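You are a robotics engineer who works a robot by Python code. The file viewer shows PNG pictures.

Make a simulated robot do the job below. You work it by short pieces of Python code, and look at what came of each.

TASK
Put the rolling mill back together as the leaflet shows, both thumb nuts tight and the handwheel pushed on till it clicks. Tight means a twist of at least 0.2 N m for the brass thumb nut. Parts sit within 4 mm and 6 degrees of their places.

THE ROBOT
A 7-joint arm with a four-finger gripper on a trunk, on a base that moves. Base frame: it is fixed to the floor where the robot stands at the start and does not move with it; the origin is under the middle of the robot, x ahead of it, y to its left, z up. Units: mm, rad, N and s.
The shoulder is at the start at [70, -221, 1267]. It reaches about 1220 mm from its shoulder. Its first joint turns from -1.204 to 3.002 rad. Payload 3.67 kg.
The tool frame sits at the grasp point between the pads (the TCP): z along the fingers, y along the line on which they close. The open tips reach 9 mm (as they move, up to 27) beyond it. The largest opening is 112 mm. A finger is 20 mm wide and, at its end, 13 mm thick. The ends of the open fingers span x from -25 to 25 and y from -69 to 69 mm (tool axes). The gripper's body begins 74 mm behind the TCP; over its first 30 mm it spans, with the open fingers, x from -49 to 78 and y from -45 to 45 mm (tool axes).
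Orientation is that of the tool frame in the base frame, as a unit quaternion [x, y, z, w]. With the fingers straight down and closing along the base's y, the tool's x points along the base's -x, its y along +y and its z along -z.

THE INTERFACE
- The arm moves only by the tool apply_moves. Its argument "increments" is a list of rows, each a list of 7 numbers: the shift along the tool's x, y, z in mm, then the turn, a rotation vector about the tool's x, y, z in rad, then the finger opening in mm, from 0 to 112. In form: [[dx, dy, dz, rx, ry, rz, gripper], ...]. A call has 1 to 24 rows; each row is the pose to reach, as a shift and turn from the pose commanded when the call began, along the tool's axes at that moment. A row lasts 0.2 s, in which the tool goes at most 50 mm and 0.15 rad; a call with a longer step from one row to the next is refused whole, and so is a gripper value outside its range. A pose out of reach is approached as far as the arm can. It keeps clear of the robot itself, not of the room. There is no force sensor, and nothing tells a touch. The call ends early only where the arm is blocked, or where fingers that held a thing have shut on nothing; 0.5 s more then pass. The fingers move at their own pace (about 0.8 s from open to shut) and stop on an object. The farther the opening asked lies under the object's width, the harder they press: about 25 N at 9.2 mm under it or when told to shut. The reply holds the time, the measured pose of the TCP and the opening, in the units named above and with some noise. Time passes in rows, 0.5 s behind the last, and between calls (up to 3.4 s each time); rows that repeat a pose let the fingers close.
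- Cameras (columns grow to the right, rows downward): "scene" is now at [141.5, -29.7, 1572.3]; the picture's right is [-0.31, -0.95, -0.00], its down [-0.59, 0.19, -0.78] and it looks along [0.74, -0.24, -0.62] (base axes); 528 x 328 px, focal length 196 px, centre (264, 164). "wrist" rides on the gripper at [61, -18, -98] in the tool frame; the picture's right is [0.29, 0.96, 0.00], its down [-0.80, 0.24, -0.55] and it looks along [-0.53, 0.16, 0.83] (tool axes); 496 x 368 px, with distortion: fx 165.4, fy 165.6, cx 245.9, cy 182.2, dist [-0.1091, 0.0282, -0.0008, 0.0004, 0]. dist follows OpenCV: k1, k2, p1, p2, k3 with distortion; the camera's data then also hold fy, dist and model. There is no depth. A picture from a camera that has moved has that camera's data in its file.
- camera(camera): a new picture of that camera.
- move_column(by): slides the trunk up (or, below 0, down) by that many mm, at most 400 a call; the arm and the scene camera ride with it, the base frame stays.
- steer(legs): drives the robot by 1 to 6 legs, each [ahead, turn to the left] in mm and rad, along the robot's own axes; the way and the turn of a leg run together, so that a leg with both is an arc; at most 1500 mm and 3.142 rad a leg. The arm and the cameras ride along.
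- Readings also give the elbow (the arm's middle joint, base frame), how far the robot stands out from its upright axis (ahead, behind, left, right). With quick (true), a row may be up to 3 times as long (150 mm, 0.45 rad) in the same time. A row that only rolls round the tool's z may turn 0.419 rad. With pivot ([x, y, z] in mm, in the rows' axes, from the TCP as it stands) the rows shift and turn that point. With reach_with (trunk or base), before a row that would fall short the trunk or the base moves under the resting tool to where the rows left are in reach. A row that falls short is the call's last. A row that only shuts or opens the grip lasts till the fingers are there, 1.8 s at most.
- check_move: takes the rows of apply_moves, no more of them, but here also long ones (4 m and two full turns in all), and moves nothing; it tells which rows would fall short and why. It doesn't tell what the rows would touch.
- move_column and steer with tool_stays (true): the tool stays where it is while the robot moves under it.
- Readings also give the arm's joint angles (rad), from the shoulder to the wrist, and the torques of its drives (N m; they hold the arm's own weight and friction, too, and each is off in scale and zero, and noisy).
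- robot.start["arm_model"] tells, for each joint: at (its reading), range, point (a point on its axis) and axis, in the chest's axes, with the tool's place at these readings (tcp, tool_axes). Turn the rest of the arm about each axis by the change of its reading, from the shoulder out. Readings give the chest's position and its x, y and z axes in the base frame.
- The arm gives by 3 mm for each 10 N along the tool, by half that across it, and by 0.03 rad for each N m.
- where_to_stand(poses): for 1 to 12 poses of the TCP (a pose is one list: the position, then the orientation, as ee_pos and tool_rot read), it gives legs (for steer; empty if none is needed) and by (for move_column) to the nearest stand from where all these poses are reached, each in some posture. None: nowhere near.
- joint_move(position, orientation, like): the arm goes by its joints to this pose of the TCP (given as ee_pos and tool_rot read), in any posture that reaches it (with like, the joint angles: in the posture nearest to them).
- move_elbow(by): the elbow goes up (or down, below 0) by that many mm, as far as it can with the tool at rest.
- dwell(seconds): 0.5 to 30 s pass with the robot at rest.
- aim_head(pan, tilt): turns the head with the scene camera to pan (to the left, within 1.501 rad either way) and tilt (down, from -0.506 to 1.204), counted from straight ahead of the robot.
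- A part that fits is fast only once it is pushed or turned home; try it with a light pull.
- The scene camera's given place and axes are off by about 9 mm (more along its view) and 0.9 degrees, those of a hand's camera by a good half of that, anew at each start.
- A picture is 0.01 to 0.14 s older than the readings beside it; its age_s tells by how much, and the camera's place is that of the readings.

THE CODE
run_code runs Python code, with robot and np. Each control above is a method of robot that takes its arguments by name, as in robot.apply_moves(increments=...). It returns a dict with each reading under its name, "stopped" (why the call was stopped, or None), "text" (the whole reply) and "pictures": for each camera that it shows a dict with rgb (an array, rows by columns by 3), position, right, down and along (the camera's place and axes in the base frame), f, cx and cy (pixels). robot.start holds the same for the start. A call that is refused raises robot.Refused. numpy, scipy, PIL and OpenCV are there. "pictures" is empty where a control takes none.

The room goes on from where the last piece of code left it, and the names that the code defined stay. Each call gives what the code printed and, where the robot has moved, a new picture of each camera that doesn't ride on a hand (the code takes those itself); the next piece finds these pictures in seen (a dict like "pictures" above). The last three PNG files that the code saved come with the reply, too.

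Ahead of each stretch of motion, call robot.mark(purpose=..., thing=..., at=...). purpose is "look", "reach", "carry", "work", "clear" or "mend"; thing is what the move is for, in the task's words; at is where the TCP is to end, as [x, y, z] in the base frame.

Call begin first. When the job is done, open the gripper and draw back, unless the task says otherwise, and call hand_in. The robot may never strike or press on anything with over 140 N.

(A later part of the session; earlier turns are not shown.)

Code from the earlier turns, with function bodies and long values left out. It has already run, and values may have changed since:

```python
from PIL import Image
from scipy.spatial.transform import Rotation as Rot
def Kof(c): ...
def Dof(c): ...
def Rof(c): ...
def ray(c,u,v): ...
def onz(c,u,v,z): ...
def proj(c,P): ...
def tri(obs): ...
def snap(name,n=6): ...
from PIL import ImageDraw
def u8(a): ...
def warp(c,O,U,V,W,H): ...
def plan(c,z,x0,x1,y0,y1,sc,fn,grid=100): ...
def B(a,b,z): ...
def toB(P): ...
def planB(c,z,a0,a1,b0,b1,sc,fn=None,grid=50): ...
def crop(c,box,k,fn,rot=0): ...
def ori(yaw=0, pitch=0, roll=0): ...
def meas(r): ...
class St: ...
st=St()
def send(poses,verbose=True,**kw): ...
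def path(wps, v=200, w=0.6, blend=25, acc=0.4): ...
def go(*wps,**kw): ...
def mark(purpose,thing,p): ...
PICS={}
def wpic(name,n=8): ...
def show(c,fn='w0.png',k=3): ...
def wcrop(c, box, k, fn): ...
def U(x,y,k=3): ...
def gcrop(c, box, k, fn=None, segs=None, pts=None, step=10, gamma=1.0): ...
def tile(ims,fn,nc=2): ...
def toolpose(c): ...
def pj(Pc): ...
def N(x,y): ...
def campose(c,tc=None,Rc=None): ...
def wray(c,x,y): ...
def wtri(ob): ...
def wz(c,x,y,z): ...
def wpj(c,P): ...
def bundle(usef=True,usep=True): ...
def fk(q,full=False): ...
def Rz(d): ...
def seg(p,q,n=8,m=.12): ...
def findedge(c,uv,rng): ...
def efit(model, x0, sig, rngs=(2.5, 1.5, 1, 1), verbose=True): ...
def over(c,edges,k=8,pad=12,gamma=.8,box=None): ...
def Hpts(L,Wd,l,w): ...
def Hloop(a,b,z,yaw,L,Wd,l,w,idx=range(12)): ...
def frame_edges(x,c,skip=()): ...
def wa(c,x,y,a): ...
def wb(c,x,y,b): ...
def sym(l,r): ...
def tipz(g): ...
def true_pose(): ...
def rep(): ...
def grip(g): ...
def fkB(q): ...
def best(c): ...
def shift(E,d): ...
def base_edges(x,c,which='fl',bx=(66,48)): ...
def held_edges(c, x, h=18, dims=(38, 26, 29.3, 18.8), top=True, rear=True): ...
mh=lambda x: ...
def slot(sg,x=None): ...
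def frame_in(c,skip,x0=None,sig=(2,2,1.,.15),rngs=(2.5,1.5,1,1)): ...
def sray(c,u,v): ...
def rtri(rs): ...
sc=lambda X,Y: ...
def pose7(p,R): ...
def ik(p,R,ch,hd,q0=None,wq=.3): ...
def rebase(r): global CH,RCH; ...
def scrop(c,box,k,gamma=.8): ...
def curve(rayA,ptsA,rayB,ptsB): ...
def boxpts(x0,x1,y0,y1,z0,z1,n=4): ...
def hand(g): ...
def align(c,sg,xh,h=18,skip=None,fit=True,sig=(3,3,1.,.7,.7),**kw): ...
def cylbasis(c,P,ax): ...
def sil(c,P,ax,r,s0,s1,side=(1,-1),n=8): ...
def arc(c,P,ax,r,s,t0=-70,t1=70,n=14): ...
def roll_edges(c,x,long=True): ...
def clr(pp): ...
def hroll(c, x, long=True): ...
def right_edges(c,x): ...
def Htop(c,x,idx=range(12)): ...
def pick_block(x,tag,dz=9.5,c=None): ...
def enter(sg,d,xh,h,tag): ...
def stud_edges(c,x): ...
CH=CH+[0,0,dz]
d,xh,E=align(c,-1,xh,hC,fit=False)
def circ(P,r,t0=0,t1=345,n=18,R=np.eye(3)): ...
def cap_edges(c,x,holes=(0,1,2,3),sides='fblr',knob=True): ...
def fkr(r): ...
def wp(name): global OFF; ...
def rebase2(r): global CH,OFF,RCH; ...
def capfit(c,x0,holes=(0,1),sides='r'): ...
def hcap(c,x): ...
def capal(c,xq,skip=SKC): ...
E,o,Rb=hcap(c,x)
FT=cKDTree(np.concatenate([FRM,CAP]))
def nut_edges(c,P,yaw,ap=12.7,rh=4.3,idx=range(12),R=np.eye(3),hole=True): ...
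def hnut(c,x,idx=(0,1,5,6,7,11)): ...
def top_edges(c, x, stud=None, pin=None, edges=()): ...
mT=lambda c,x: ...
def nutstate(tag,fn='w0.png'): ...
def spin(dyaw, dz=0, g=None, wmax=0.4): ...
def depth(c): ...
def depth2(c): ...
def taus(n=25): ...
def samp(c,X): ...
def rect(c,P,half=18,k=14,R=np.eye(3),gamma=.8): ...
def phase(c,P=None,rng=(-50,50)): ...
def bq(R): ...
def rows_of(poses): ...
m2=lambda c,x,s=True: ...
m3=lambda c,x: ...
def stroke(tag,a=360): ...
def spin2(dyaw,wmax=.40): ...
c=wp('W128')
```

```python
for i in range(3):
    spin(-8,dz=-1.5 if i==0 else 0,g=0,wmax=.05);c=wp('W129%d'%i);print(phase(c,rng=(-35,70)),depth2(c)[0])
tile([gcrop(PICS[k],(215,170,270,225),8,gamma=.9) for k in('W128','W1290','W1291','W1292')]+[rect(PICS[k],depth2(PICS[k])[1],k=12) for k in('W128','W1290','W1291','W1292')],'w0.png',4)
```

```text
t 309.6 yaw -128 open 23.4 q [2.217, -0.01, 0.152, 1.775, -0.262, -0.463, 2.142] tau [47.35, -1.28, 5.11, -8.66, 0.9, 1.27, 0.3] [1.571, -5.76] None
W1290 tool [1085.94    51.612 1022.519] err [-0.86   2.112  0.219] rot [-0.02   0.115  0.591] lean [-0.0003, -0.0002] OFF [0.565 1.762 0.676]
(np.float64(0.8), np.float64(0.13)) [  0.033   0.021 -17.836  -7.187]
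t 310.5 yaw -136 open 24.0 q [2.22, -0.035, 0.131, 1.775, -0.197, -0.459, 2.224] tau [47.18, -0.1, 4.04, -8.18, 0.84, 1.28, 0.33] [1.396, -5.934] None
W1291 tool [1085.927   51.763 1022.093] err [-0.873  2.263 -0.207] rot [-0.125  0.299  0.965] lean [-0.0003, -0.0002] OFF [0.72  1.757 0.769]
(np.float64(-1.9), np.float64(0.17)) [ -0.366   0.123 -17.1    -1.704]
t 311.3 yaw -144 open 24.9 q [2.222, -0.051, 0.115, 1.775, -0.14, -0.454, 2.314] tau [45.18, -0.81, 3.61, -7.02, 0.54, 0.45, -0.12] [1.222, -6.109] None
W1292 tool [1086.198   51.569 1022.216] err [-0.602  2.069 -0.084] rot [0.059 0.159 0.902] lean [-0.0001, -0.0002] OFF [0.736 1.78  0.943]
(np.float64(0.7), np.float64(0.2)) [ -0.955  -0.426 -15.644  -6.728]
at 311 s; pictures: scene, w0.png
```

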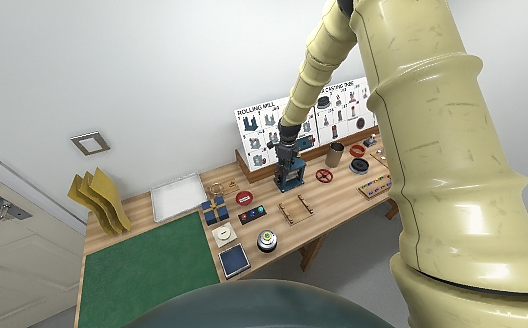

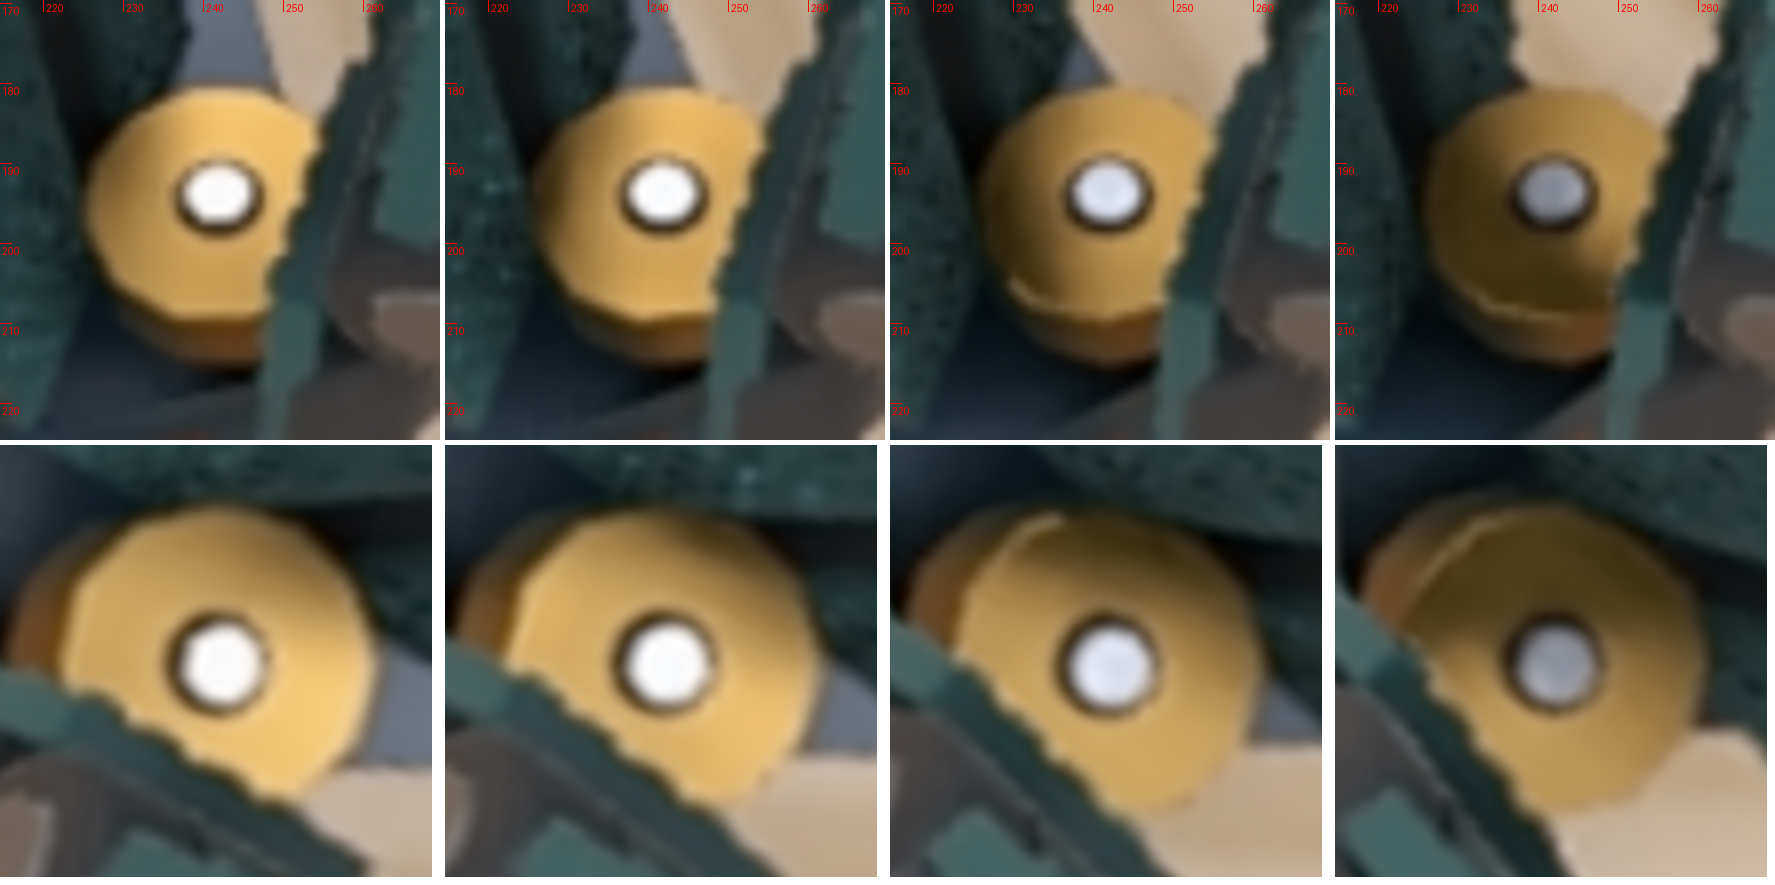

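```python
HW=np.array([1055,-193,865.])
L=[]
for k,c in PICS.items():
    try:
        o,R=campose(c);pc=(HW-o)@R
        if pc[2]>50:
            uv=wpj(c,HW)[0]
            if 10<uv[0]<485 and 60<uv[1]<360: L.append((round(np.linalg.norm(pc)),k,uv.round()))
    except Exception as e: pass
L.sort(key=lambda t:t[0]);print(L[:40])
ims=[]
for d,k,uv in L[:40]:
    im=gcrop(PICS[k],(int(uv[0])-48,int(uv[1])-42,int(uv[0])+48,int(uv[1])+42),2,step=100);ImageDraw.Draw(im).text((60,5),k,fill=(0,0,255));ims.append(im)
tile(ims,'w0.png',8)
```

```text
[(117, 'W83', array([319., 349.])), (117, 'W83b', array([318., 342.])), (117, 'W84', array([318., 346.])), (164, 'W82', array([308., 315.])), (201, 'W9', array([383., 320.])), (201, 'W10', array([384., 320.])), (217, 'W49', array([367., 317.])), (252, 'W69', array([347., 311.])), (252, 'W70', array([348., 311.])), (255, 'W72', array([250., 100.])), (256, 'W75', array([252., 100.])), (256, 'W76', array([252., 100.])), (263, 'W8', array([341., 311.])), (270, 'W74', array([253., 118.])), (271, 'W7', array([338., 310.])), (274, 'W46a', array([325., 110.])), (274, 'W46b', array([325., 109.])), (275, 'W68b', array([337., 308.])), (280, 'W48b', array([335., 311.])), (282, 'W68a0', array([333., 307.])), (285, 'W73', array([245., 117.])), (286, 'W48a0', array([332., 309.])), (286, 'W71', array([255., 131.])), (293, 'W6', array([330., 308.])), (293, 'W67', array([329., 309.])), (294, 'W47', array([329., 306.])), (298, 'W11', array([329., 305.])), (301, 'W81', array([378., 321.])), (302, 'W45', array([319., 137.])), (305, 'W80', array([376., 321.])), (313, 'W4', array([373.,  98.])), (314, 'W5', array([372.,  97.])), (314, 'W62', array([458., 355.])), (314, 'W63', array([460., 357.])), (321, 'W79', array([367., 318.])), (322, 'W102', array([171.,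 193.])), (322, 'W106a', array([170., 194.])), (323, 'W103', array([171., 193.])), (323, 'W107a', array([170., 193.])), (324, 'W25', array([440., 341.]))]
at 311 s; pictures: w0.png
```

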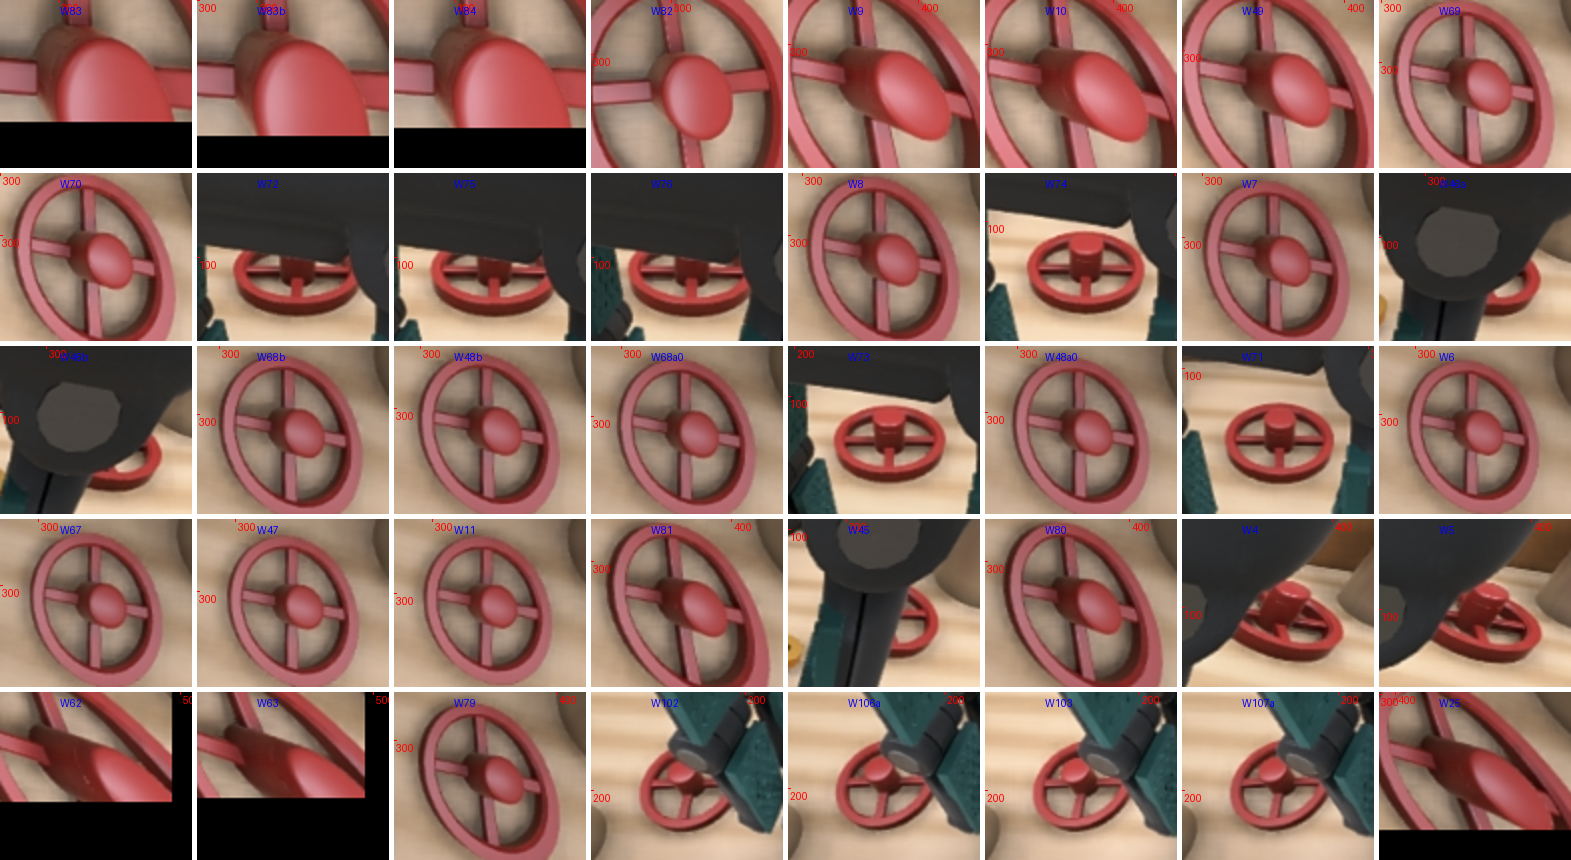

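```python
def hwm(c,x,off=(0,0)):
    a,b,zt,rh,zr,Ro,Ri=x[:7];a+=off[0];b+=off[1]
    return [(c,circ(np.array([a,b,z]),r)) for z,r in((zt,rh),(zr,Ro),(zr,Ri),(850,Ro),(850,rh))]
x0=[1055,-193,882,12.5,860,43,35]
tile([over(PICS[k],hwm(PICS[k],x0),kk) for k,kk in(('W82',4),('W49',4),('W74',8),('W71',8),('W124b',8),('W5',7))],'w0.png',3)
```

```text
at 311 s; pictures: w0.png
```

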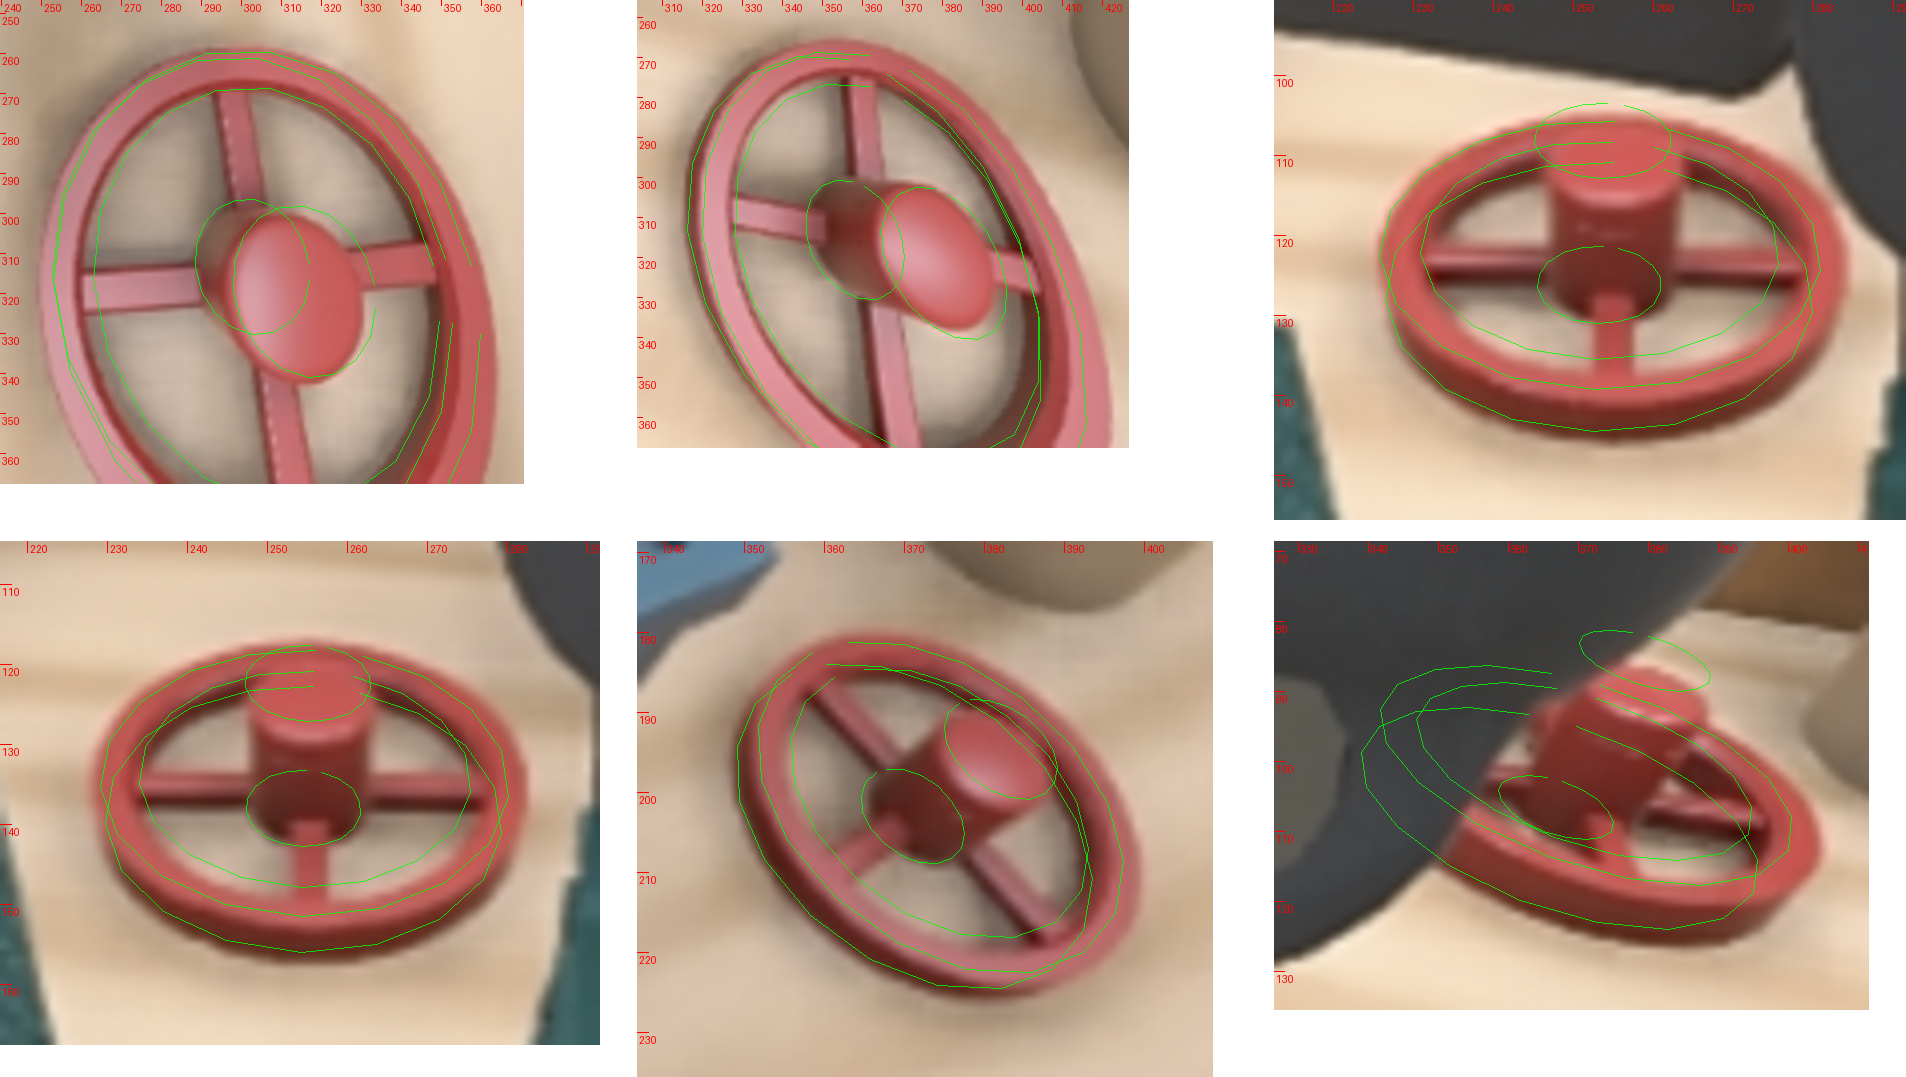

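```python
Z=np.array([0,0,1.])
def hwe(c,P,ax,g,near=True):
    H,rh,t,Ro,Ri=g
    E=arc(c,P,ax,Ro,t-.5,100,260,16)+arc(c,P,ax,Ri,t-.5,-70,-15,6)+arc(c,P,ax,Ri,t-.5,15,70,6)+arc(c,P,ax,rh-.5,H,-80,80,10)
    if near: E+=arc(c,P,ax,Ro,0.5,-60,60,12)+sil(c,P,ax,rh,9,18)
    else: E+=arc(c,P,ax,rh,H-.5,100,260,10)
    return [(c,p) for c,p in E if (wpj(c,p)[:,1]<364).all()]
KS=['W82','W49','W8','W74','W71','W73','W124b'];NE=[0,0,0,1,1,1,1]
def hm(x): return sum([hwe(PICS[k],np.r_[x[:2]+x[7+2*i:9+2*i],850],Z,x[2:7],NE[i]) for i,k in enumerate(KS)],[])
xh=efit(hm,[1054.5,-193.3,877-850,12.7,10,45.5,37]+[0]*14,[2,2,3,1,2,2,2]+[.7]*14,(2.5,1.5,1,1));GH=xh[2:7];E=hm(xh)
tile([over(PICS[k],E,kk) for k,kk in(('W82',4),('W8',5),('W74',7),('W71',7),('W124b',7),('W73',7))],'w0.png',3)
tile([gcrop(PICS['W128'],(0,130,160,368),4),gcrop(PICS['W111'],(400,90,496,190),7),gcrop(PICS['W101'],(0,170,320,368),3)],'w1.png',3)
```

```text
Traceback (most recent call last):
  File "code132", line 10, in <module>
    xh=efit(hm,[1054.5,-193.3,877-850,12.7,10,45.5,37]+[0]*14,[2,2,3,1,2,2,2]+[.7]*14,(2.5,1.5,1,1));GH=xh[2:7];E=hm(xh)
  File "code13", line 36, in efit
    s=least_squares(res,x,loss='soft_l1',x_scale=np.minimum(sig,1));x=s.x
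  File "code13", line 35, in res
    def res(x): return np.concatenate([((wpj(c,P)-t)*n).sum(1)*w/.4 for (c,P),(t,n,w) in zip(model(x),tg)]+[(x-x0)/sig])
                                         ~~~~~~~~^~
ValueError: operands could not be broadcast together with shapes (10,2) (6,2)
at 311 s; pictures: none, as the robot has not moved
```

```python
def hwe(c,P,ax,g,near=True):
    H,rh,t,Ro,Ri=g
    E=sum([arc(c,P,ax,Ro,t-.5,a,a+35,5) for a in(100,140,185,225)],[])+arc(c,P,ax,Ri,t-.5,-70,-15,6)+arc(c,P,ax,Ri,t-.5,15,70,6)+arc(c,P,ax,rh-.5,H,-80,80,10)
    if near: E+=arc(c,P,ax,Ro,0.5,-60,60,12)+sil(c,P,ax,rh,9,18)
    else: E+=arc(c,P,ax,rh,H-.5,100,260,10)
    return E
def hm0(x): return sum([hwe(PICS[k],np.r_[x[:2]+x[7+2*i:9+2*i],850],Z,x[2:7],NE[i]) for i,k in enumerate(KS)],[])
x0=np.array([1054.5,-193.3,877-850,12.7,10,45.5,37]+[0]*14);keep=[(wpj(c,p)[:,1]<362).all() for c,p in hm0(x0)]
hm=lambda x:[e for e,k in zip(hm0(x),keep) if k]
xh=efit(hm,x0,[2,2,3,1,2,2,2]+[.7]*14,(2.5,1.5,1,1));GH=xh[2:7];E=hm(xh)
tile([over(PICS[k],E,kk) for k,kk in(('W82',4),('W8',5),('W74',7),('W71',7),('W124b',7),('W73',7))],'w0.png',3)
tile([gcrop(PICS['W128'],(0,130,160,368),4),gcrop(PICS['W111'],(400,90,496,190),7),gcrop(PICS['W101'],(0,170,320,368),2)],'w1.png',3)
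```

```text
fit [1054.703 -194.597   27.184   12.651   10.95    45.56    38.558   -0.108   -0.181    0.985    0.24     1.183    0.136   -0.26    -0.859   -0.131    0.634
   -0.448   -1.759   -0.321    0.495] 
 sd [0.361 0.359 0.199 0.047 0.29  0.158 0.083 0.358 0.36  0.373 0.363 0.368 0.36  0.377 0.378 0.371 0.379 0.385 0.389 0.368 0.402] rms px 0.25
at 311 s; pictures: w0.png
```

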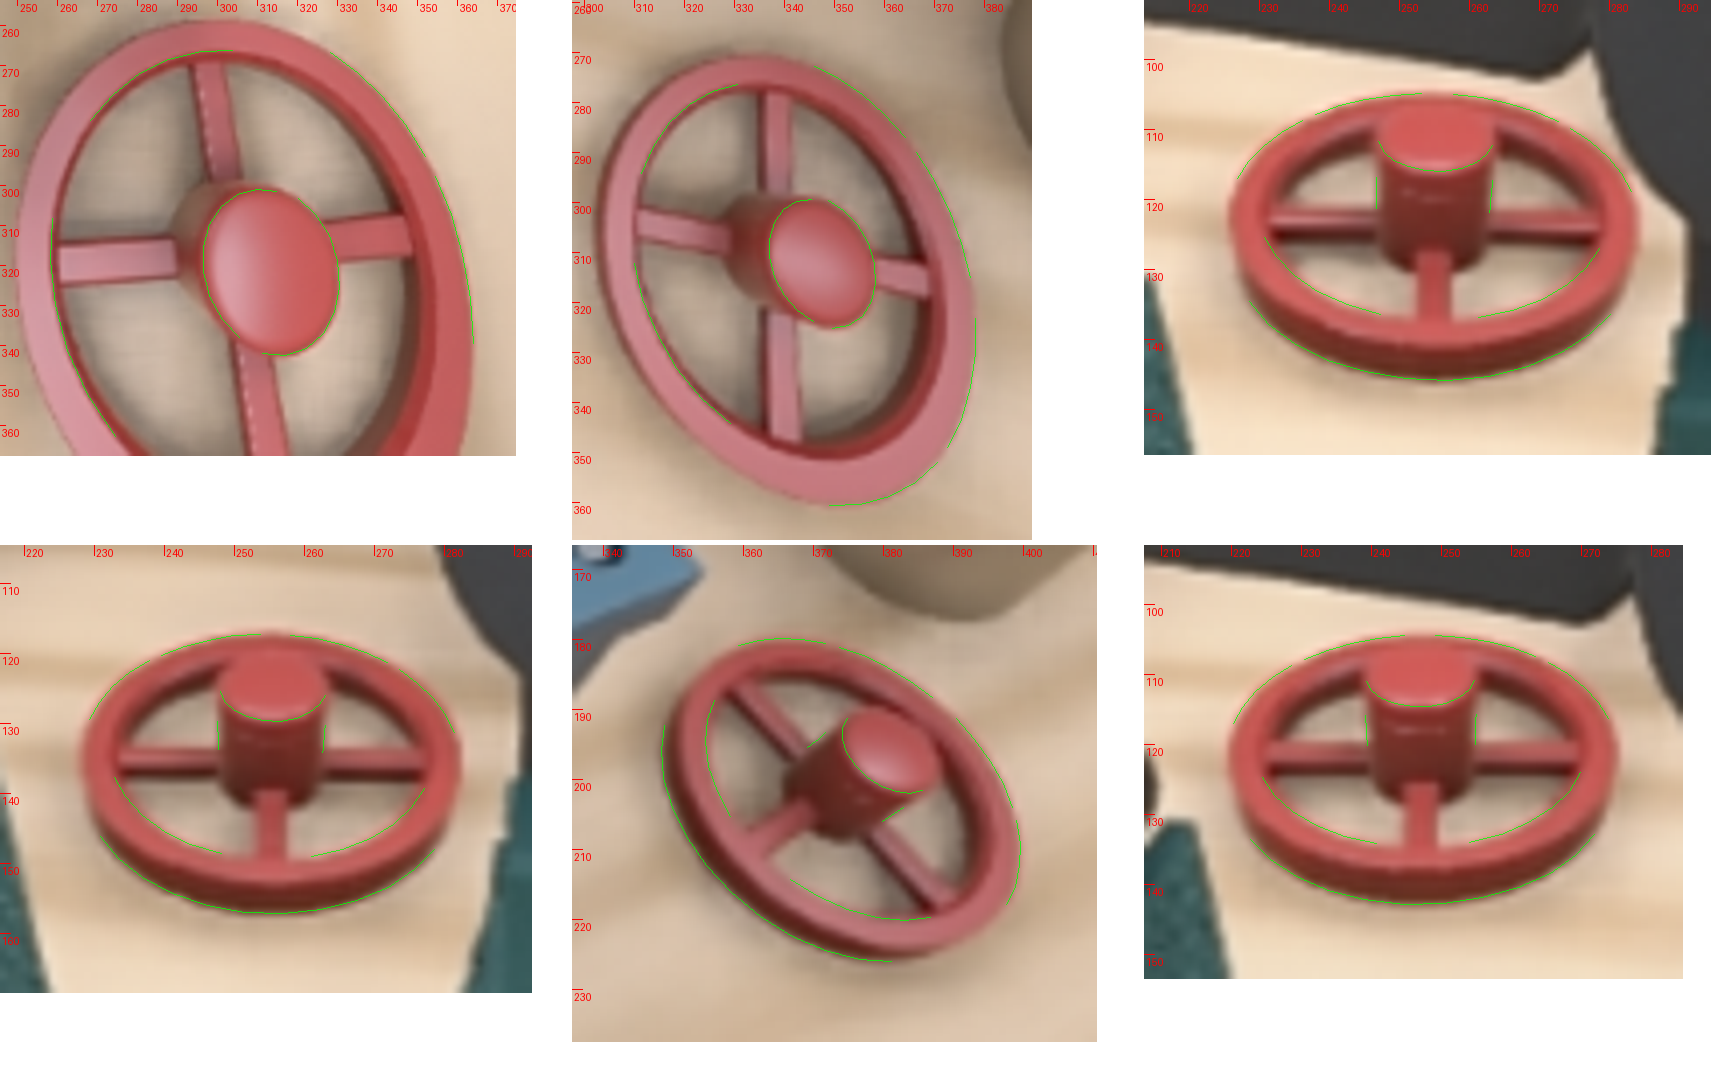

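```python
tile([gcrop(PICS['W128'],(0,130,160,368),4),gcrop(PICS['W111'],(400,90,496,190),7)],'w1.png',2)
tile([rect(PICS[k],(1054.7,-194.6,857),half=55,k=5) for k in('W8','W71','W124b')],'w0.png',3)
def flm(c,x): 
    P=np.r_[x[:2],850];return sil(c,P,Z,x[2],15,x[3]-15)+[(c,circ(P+Z*x[3],x[2]))]
xf=[1112,-284,35,130]
ims=[]
for k in('W101','W124b','W125','W127b','W102'):
    try: ims.append(over(PICS[k],flm(PICS[k],xf)+[(PICS[k],circ(np.r_[xf[:2],850],xf[2]))],4))
    except Exception as e: print(k,e)
tile(ims,'w2.png',3)
```

```text
at 311 s; pictures: w1.png, w0.png, w2.png
```

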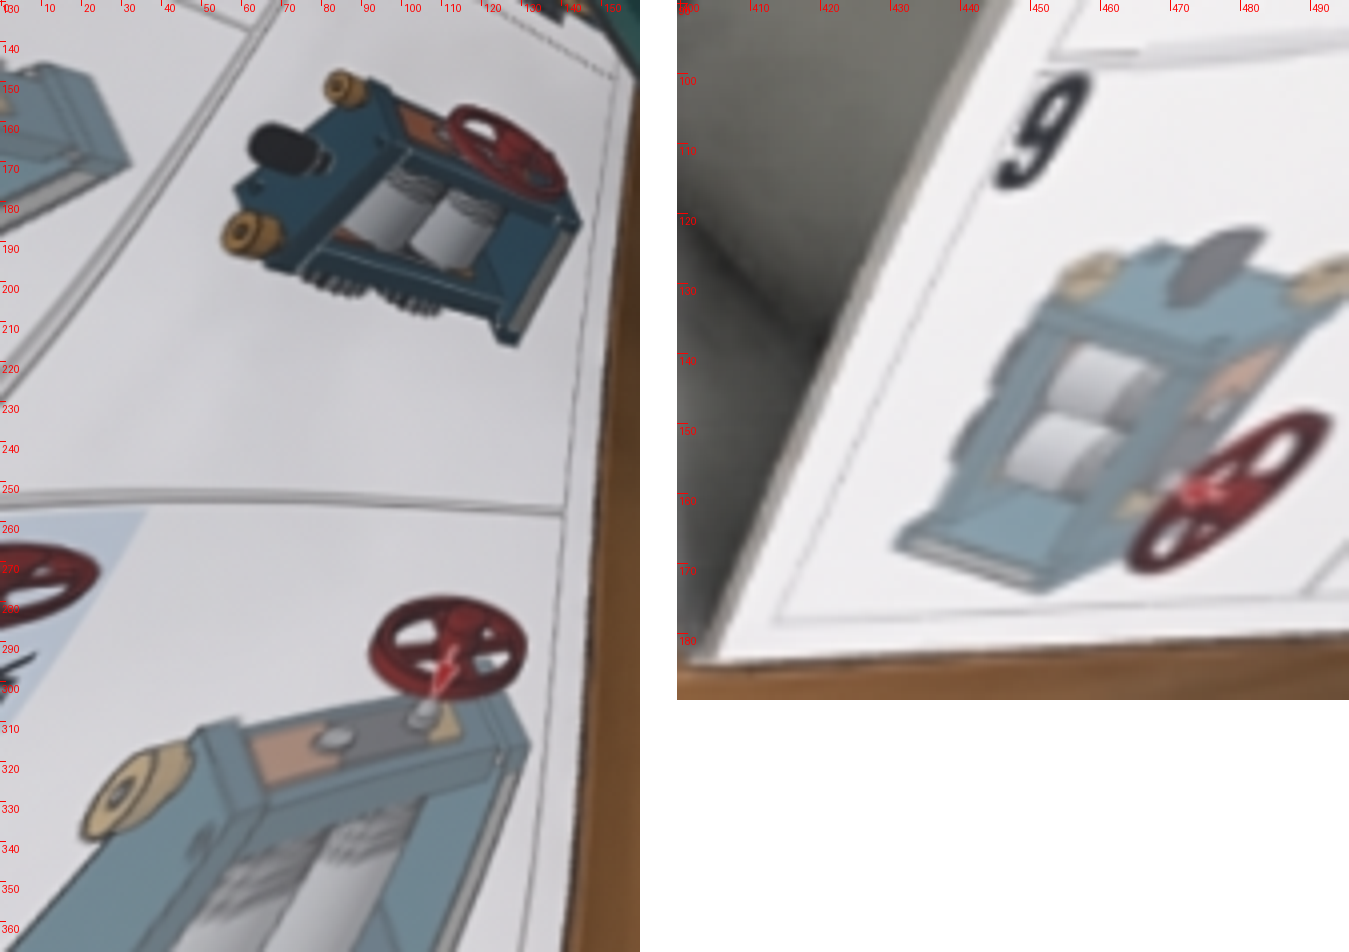

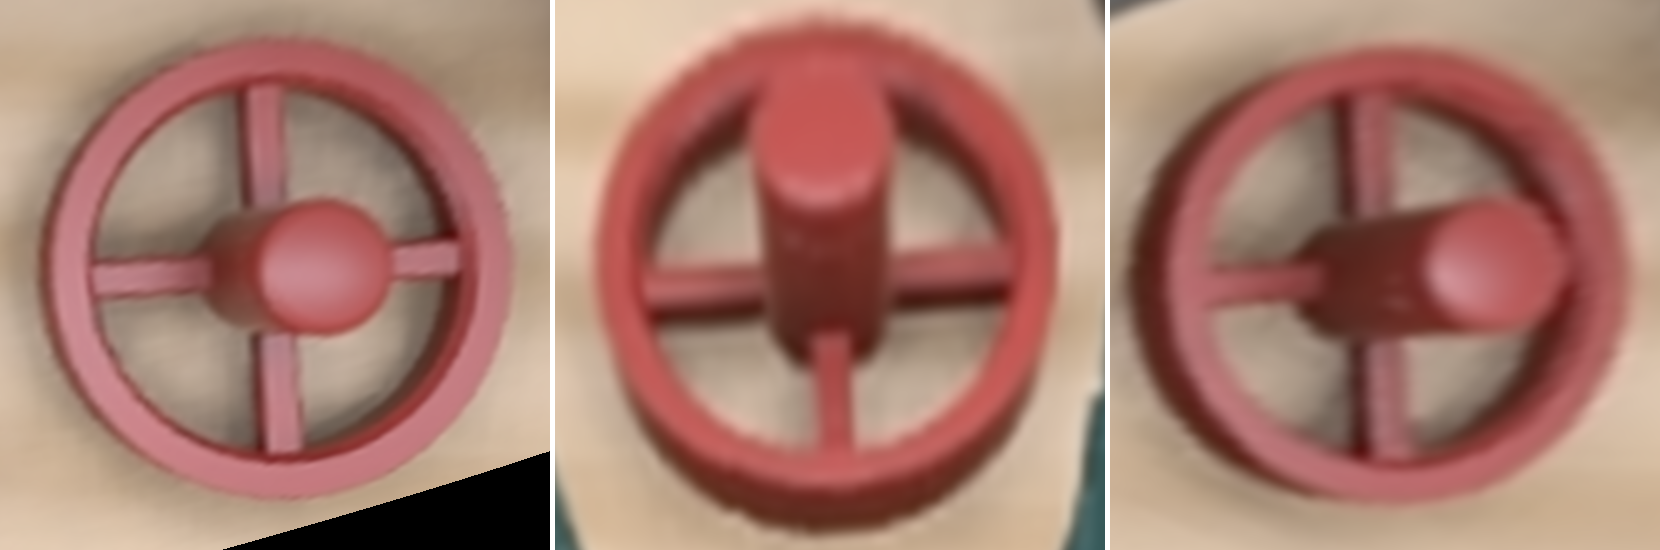

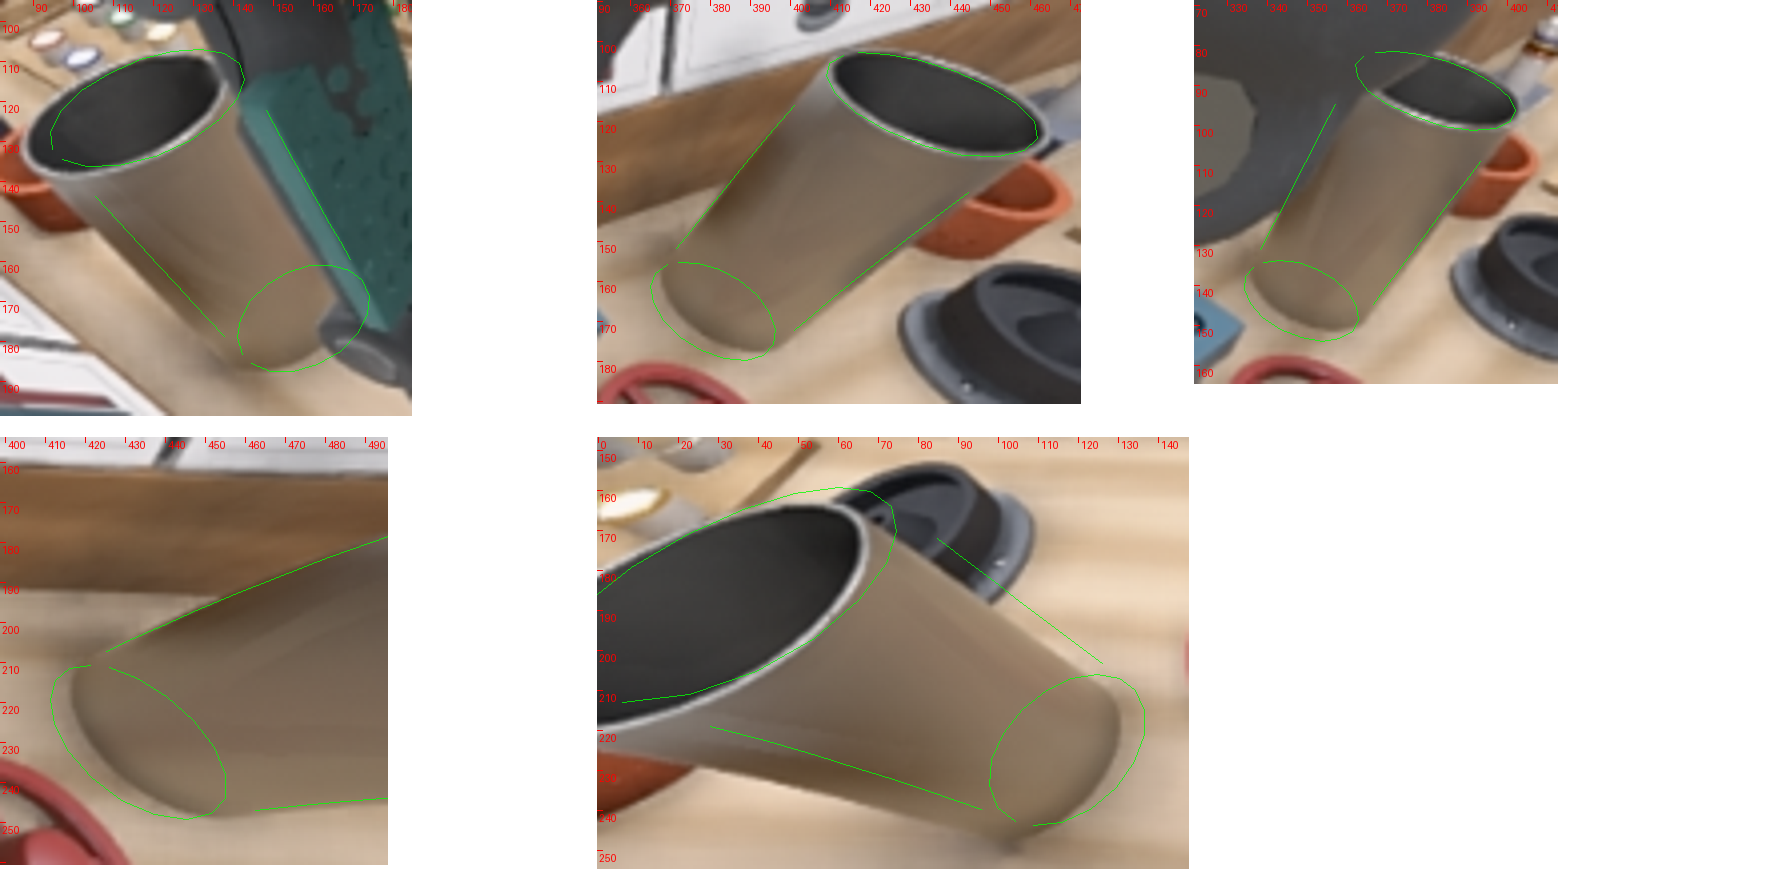

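```python
from scipy.spatial import cKDTree
xf=efit(lambda x:flm(PICS['W124b'],x)+flm(PICS['W101'],x)[2:],[1117,-291,36,130],[5,5,2,5],(4,2,1))
an=np.linspace(0,6.28,60);FL=np.concatenate([np.c_[xf[0]+(xf[2]+1)*np.cos(an),xf[1]+(xf[2]+1)*np.sin(an),an*0+z] for z in np.arange(850,851+xf[3],4)]+[np.c_[xf[0]+(xf[2]+1)*np.cos(an),xf[1]+(xf[2]+1)*np.sin(an),an*0+850+xf[3]]]);FLT=cKDTree(FL)
print('rubber base',wz(PICS['W124b'],*N(1440,515),880),wz(PICS['W124b'],*N(1285,515),852))
def Rpick(th,al):
    t,a=np.radians([th,al]);z=np.array([np.sin(t)*np.cos(a),np.sin(t)*np.sin(a),-np.cos(t)]);x=np.array([-np.cos(t)*np.cos(a),-np.cos(t)*np.sin(a),-np.sin(t)]);return np.c_[x,np.cross(z,x),z]
K=np.array([25,0,26.]);W0=np.array([1054.7,-194.6,850.]);SP=3.5
Rx=lambda d:Rot.from_euler('x',d,degrees=True).as_matrix()
AX=Rz(-.43)@[0,1,0];SH=np.array([1109.3,-74.5,902.8])
def allclr(pp): 
    o=[]
    for p,R,g in pp:
        H=hand(max(g,25))@R.T+p;o.append((round(FT.query(H)[0].min()),round(FLT.query(H)[0].min()),round(H[:,2].min()-850),round(H[:,0].max())))
    return o
for th in(35,40,45):
    Rp=Rpick(th,SP-45);pp_=W0+[0,0,3.5]-Rp@K;wl=Rp.T@(W0-pp_)
    Rq=Rz(-.43)@Rx(90)@Rz(-SP)@Rp;pq=SH-Rq@wl
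    H=hand(25)@Rp.T+pp_
    print(th,pp_,pq,allclr([(pp_,Rp,36),(pq,Rq,25),(pq-AX*25,Rq,25),(pq-AX*45,Rq,25)]),'body over bench',H[hand(25)[:,2]<-70,2].min()-850)
    for p,R in((pp_,Rp),(pq,Rq)): print('   ',ik(p,R,CH,-24))
    poses=[(st.p+[0,0,50],st.R,36),(pp_+[0,0,60],Rp,36),(pp_,Rp,36),(pp_+[0,0,60],Rp,14),(pq-AX*40,Rq,14),(pq+AX*8,Rq,14)]
    print(robot.check_move(increments=rows_of(poses))['text'])
```

```text
fit [1115.31  -301.043   36.35   124.668] 
 sd [0.21  0.868 0.182 0.411] rms px 0.54
rubber base [1012.47 -428.55  880.  ] [1056.784 -380.5    852.   ]
35 [1058.869 -198.288  889.137] [1112.942 -113.666  898.864] [(65, 38, 3, 1106), (15, 2, 6, 1156), (40, 2, 6, 1156), (60, 0, 6, 1156)] body over bench 57.471409381673084
    (array([ 1.933,  0.028, -0.205,  1.728, -0.087,  0.386,  0.352]), np.float64(0.0006015035240430054), array([ 886.442,   25.984, 1524.649]))
    (array([ 1.503,  0.71 ,  0.748,  1.129,  0.313, -1.06 , -0.011]), np.float64(0.0007122350058090189), array([ 682.372, -209.33 , 1319.337]))
every row is in reach
40 [1056.526 -196.216  889.487] [1110.728 -113.999  901.076] [(65, 41, 3, 1104), (15, 5, 8, 1154), (40, 2, 8, 1154), (60, 1, 8, 1154)] body over bench 47.26926933283562
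    (array([ 1.919,  0.013, -0.209,  1.76 , -0.016,  0.511,  0.306]), np.float64(0.0006485036616621321), array([ 891.606,   32.016, 1517.92 ]))
    (array([ 1.536,  0.749,  0.75 ,  1.215,  0.291, -0.927, -0.006]), np.float64(0.0006474336322686219), array([ 665.912, -219.108, 1333.578]))
every row is in reach
45 [1054.17  -194.131  889.562] [1108.503 -114.058  903.3  ] [(65, 44, 3, 1102), (15, 20, 10, 1152), (40, 3, 10, 1152), (60, 1, 10, 1152)] body over bench 36.73401871576766
    (array([ 1.903,  0.008, -0.204,  1.785,  0.042,  0.636,  0.263]), np.float64(0.0006896256276602061), array([ 894.901,   33.495, 1509.527]))
    (array([ 1.563,  0.786,  0.758,  1.296,  0.261, -0.794,  0.007]), np.float64(0.000627891366243993), array([ 649.223, -227.611, 1344.656]))
every row is in reach
at 311 s; pictures: scene
```

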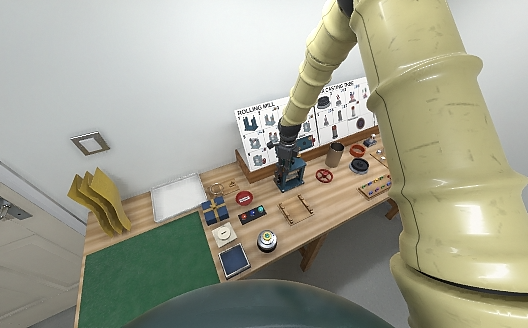

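```python
for psi in(0,30,45,55):
  for th in(45,50,53,56,60):
    Rp=Rpick(th,SP-45);pp_=W0+[0,0,3.5]-Rp@K;wl=Rp.T@(W0-pp_)
    Rq=Rz(-.43)@Rx(90)@Rz(-SP+psi-45)@Rp;pq=SH-Rq@wl
    H=hand(25)@Rp.T+pp_;Hq=hand(25)@Rq.T+pq-AX*26;i=FLT.query(Hq)[0].argmin()
    print(psi,th,-Rq[:,2],allclr([(pq,Rq,36),(pq-AX*26,Rq,25)]),'body over bench',round(H[hand(25)[:,2]<-70,2].min()-850),hand(25)[i])
c=snap('scene',10);im=Image.fromarray(u8(255*(np.clip(c['rgb'],0,255)/255)**.7)).crop((265,110,315,200)).resize((600,1080),Image.BICUBIC);im.save('s0.png')
```

```text
0 45 [-0.005 -0.707  0.707] [(14, 8, 17, 1169), (40, 2, 17, 1169)] body over bench 37 [ -49.     9.  -127.2]
0 50 [-0.005 -0.643  0.766] [(14, 23, 20, 1170), (40, 5, 21, 1169)] body over bench 26 [ -49.     9.  -127.2]
0 53 [-0.005 -0.602  0.799] [(14, 31, 22, 1170), (40, 10, 23, 1169)] body over bench 19 [ -49.     9.  -127.2]
0 56 [-0.004 -0.559  0.829] [(14, 40, 25, 1170), (40, 19, 25, 1170)] body over bench 13 [ -49.     9.  -127.2]
0 60 [-0.004 -0.5    0.866] [(14, 51, 28, 1170), (40, 29, 28, 1170)] body over bench 4 [ -49.     9.  -110.8]
30 45 [-0.359 -0.704  0.612] [(15, 13, 7, 1154), (41, 1, 9, 1149)] body over bench 37 [ -49.    45.  -127.2]
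30 50 [-0.388 -0.64   0.663] [(15, 29, 9, 1152), (41, 9, 12, 1147)] body over bench 26 [ -49.    27.  -127.2]
30 53 [-0.404 -0.599  0.692] [(15, 37, 11, 1151), (41, 17, 14, 1146)] body over bench 19 [ -49.    27.  -127.2]
30 56 [-0.419 -0.556  0.718] [(15, 46, 13, 1150), (41, 25, 16, 1145)] body over bench 13 [ -49.    27.  -127.2]
30 60 [-0.437 -0.497  0.75 ] [(15, 57, 15, 1148), (41, 34, 18, 1143)] body over bench 4 [ -49.    27.  -110.8]
45 45 [-0.505 -0.703  0.5  ] [(14, 20, 6, 1156), (41, 3, 10, 1152)] body over bench 37 [ -49.    45.  -127.2]
45 50 [-0.546 -0.639  0.542] [(15, 35, 8, 1154), (41, 15, 12, 1150)] body over bench 26 [ -49.    45.  -127.2]
45 53 [-0.569 -0.598  0.565] [(15, 43, 9, 1152), (41, 23, 13, 1148)] body over bench 19 [ -49.    45.  -110.8]
45 56 [-0.59  -0.555  0.586] [(15, 51, 11, 1151), (41, 30, 15, 1147)] body over bench 13 [ -49.    45.  -110.8]
45 60 [-0.616 -0.495  0.612] [(15, 62, 13, 1149), (41, 39, 17, 1145)] body over bench 4 [ -49.    45.  -110.8]
55 45 [-0.585 -0.703  0.406] [(15, 26, 7, 1156), (41, 8, 12, 1152)] body over bench 37 [ -49.    45.  -143.6]
55 50 [-0.632 -0.638  0.439] [(15, 40, 9, 1153), (41, 21, 13, 1150)] body over bench 26 [ -49.    45.  -127.2]
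55 53 [-0.659 -0.597  0.458] [(15, 49, 10, 1152), (41, 28, 15, 1148)] body over bench 19 [ -49.    45.  -110.8]
55 56 [-0.683 -0.554  0.476] [(15, 57, 11, 1150), (41, 35, 16, 1146)] body over bench 13 [ -49.    45.  -110.8]
55 60 [-0.713 -0.495  0.497] [(15, 66, 13, 1147), (41, 44, 18, 1144)] body over bench 4 [-49.   45.  -94.4]
at 311 s; pictures: s0.png
```

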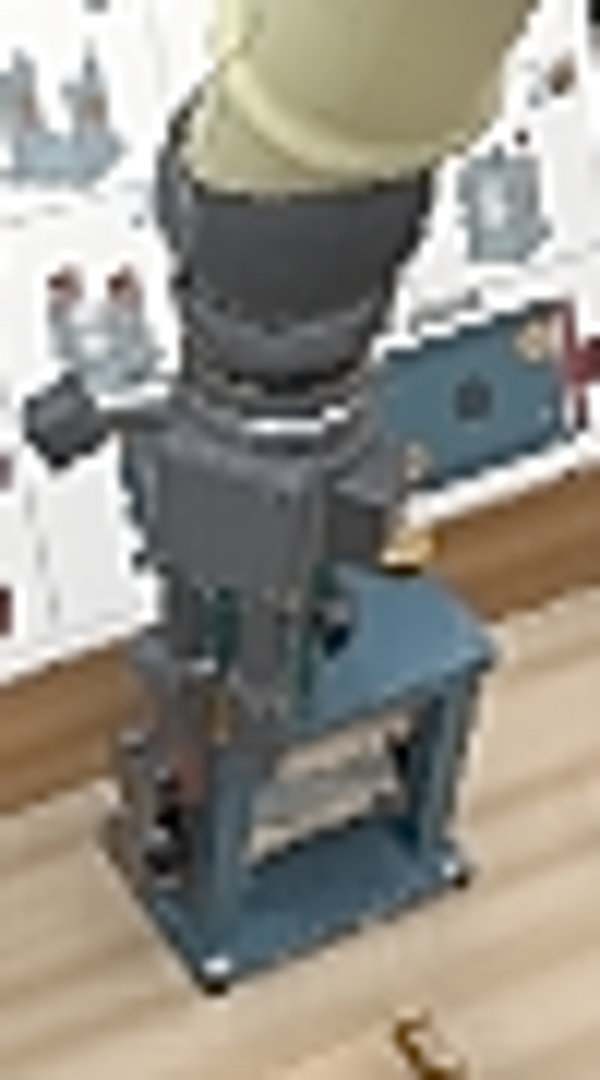

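```python
c=PICS['W124b'];print('cradle',wz(c,*N(902,815),850),wz(c,*N(1052,1095),850),wz(c,*N(652,932),850))
TH_=51;Rp=Rpick(TH_,SP-45);hdir=np.array([np.cos(np.radians(SP-45)),np.sin(np.radians(SP-45)),0]);PP=W0+[0,0,3.5]+1.5*hdir-Rp@K;print(PP,tipz(36),tipz(25),tipz(14))
hov=PP+[0,0,38]-hdir*12
g0=st.g;st.g=38
pp=path([((1086.8,49.5,1060),st.R,38,120),((1045,10,1075),ori(-115,0,0),38),((1015,-110,1010),Rpick(25,-65),38),(hov,Rp,38)],w=.7);st.g=g0
print(len(pp),robot.check_move(increments=rows_of(pp[:24]))['text']);print(allclr(pp))
```

```text
cradle [1014.265   -6.572  850.   ] [900.277  -7.415 850.   ] [1016.76   121.206  850.   ]
[1052.474 -192.63   889.291] 26.283461120014174 26.127104767500768 25.37090790488049
19 every row is in reach
[(10, 275, 152, 1160), (9, 277, 168, 1160), (16, 276, 183, 1152), (22, 269, 189, 1138), (26, 262, 193, 1125), (30, 254, 195, 1113), (28, 242, 191, 1104), (24, 226, 180, 1098), (30, 210, 170, 1089), (25, 195, 159, 1080), (23, 180, 149, 1070), (25, 167, 139, 1067), (34, 153, 129, 1063), (39, 136, 115, 1063), (40, 116, 96, 1071), (49, 96, 77, 1078), (56, 76, 59, 1085), (62, 63, 46, 1090), (65, 58, 41, 1092)]
at 311 s; pictures: scene
```

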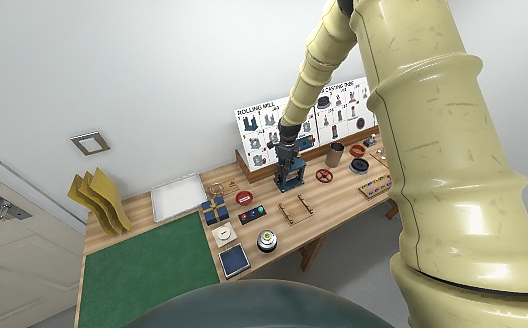

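```python
mark('clear','thumb nut',(1080,43,1068))
grip(38)
go(((1086.8,49.5,1055),st.R,38,120),((1080,43,1068),ori(-135,0,0),38),w=.7)
c=wp('W130');gcrop(c,(130,120,350,300),5,'w0.png',gamma=.8)
mark('reach','handwheel',PP)
pp=path([((1040,5,1075),ori(-110,0,0),38),((1010,-110,1010),Rpick(25,-65),38),(hov+[0,0,2],Rp,38)],w=.7);print(min(t[0] for t in allclr(pp)));send(pp)
c=wp('W131');show(c,'w1.png',3)
```

```text
t 312.2 cmd [1086.8   49.5 1022.3] err [-0.489  2.855 -0.9  ] rot [0.054 0.153 0.216] open 38.1 
  q [2.222, -0.054, 0.113, 1.777, -0.133, -0.45, 2.321] tau [47.21, 1.4, 2.14, -8.42, 0.16, 0.42, -0.11]
t 313.7 cmd [1080.   43. 1068.] err [-0.792  3.413  1.7  ] rot [0.   0.   0.14] open 38.1 
  q [2.299, -0.005, 0.141, 1.81, -0.211, -0.503, 2.215] tau [46.0, -0.03, 2.98, -8.19, 0.19, 0.51, -0.22]
W130 tool [1079.367   46.217 1068.801] err [-0.633  3.217  0.801] rot [0.064 0.044 0.228] lean [0.0001, -0.0003] OFF [0.726 1.857 1.304]
24
t 318.5 cmd [1043.486 -184.679  929.291] err [-0.273  0.085 -1.291] rot [0.195 0.289 0.241] open 38.1 
  q [1.909, -0.171, -0.346, 1.883, 0.012, 0.768, 0.499] tau [46.08, -2.73, -7.31, -3.2, 0.72, 1.41, -0.12]
W131 tool [1043.171 -184.261  928.782] err [-0.315  0.417 -0.509] rot [0.055 0.319 0.124] lean [0.0, -0.0002] OFF [0.918 1.771 1.149]
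at 319 s; pictures: scene, w0.png, w1.png
```

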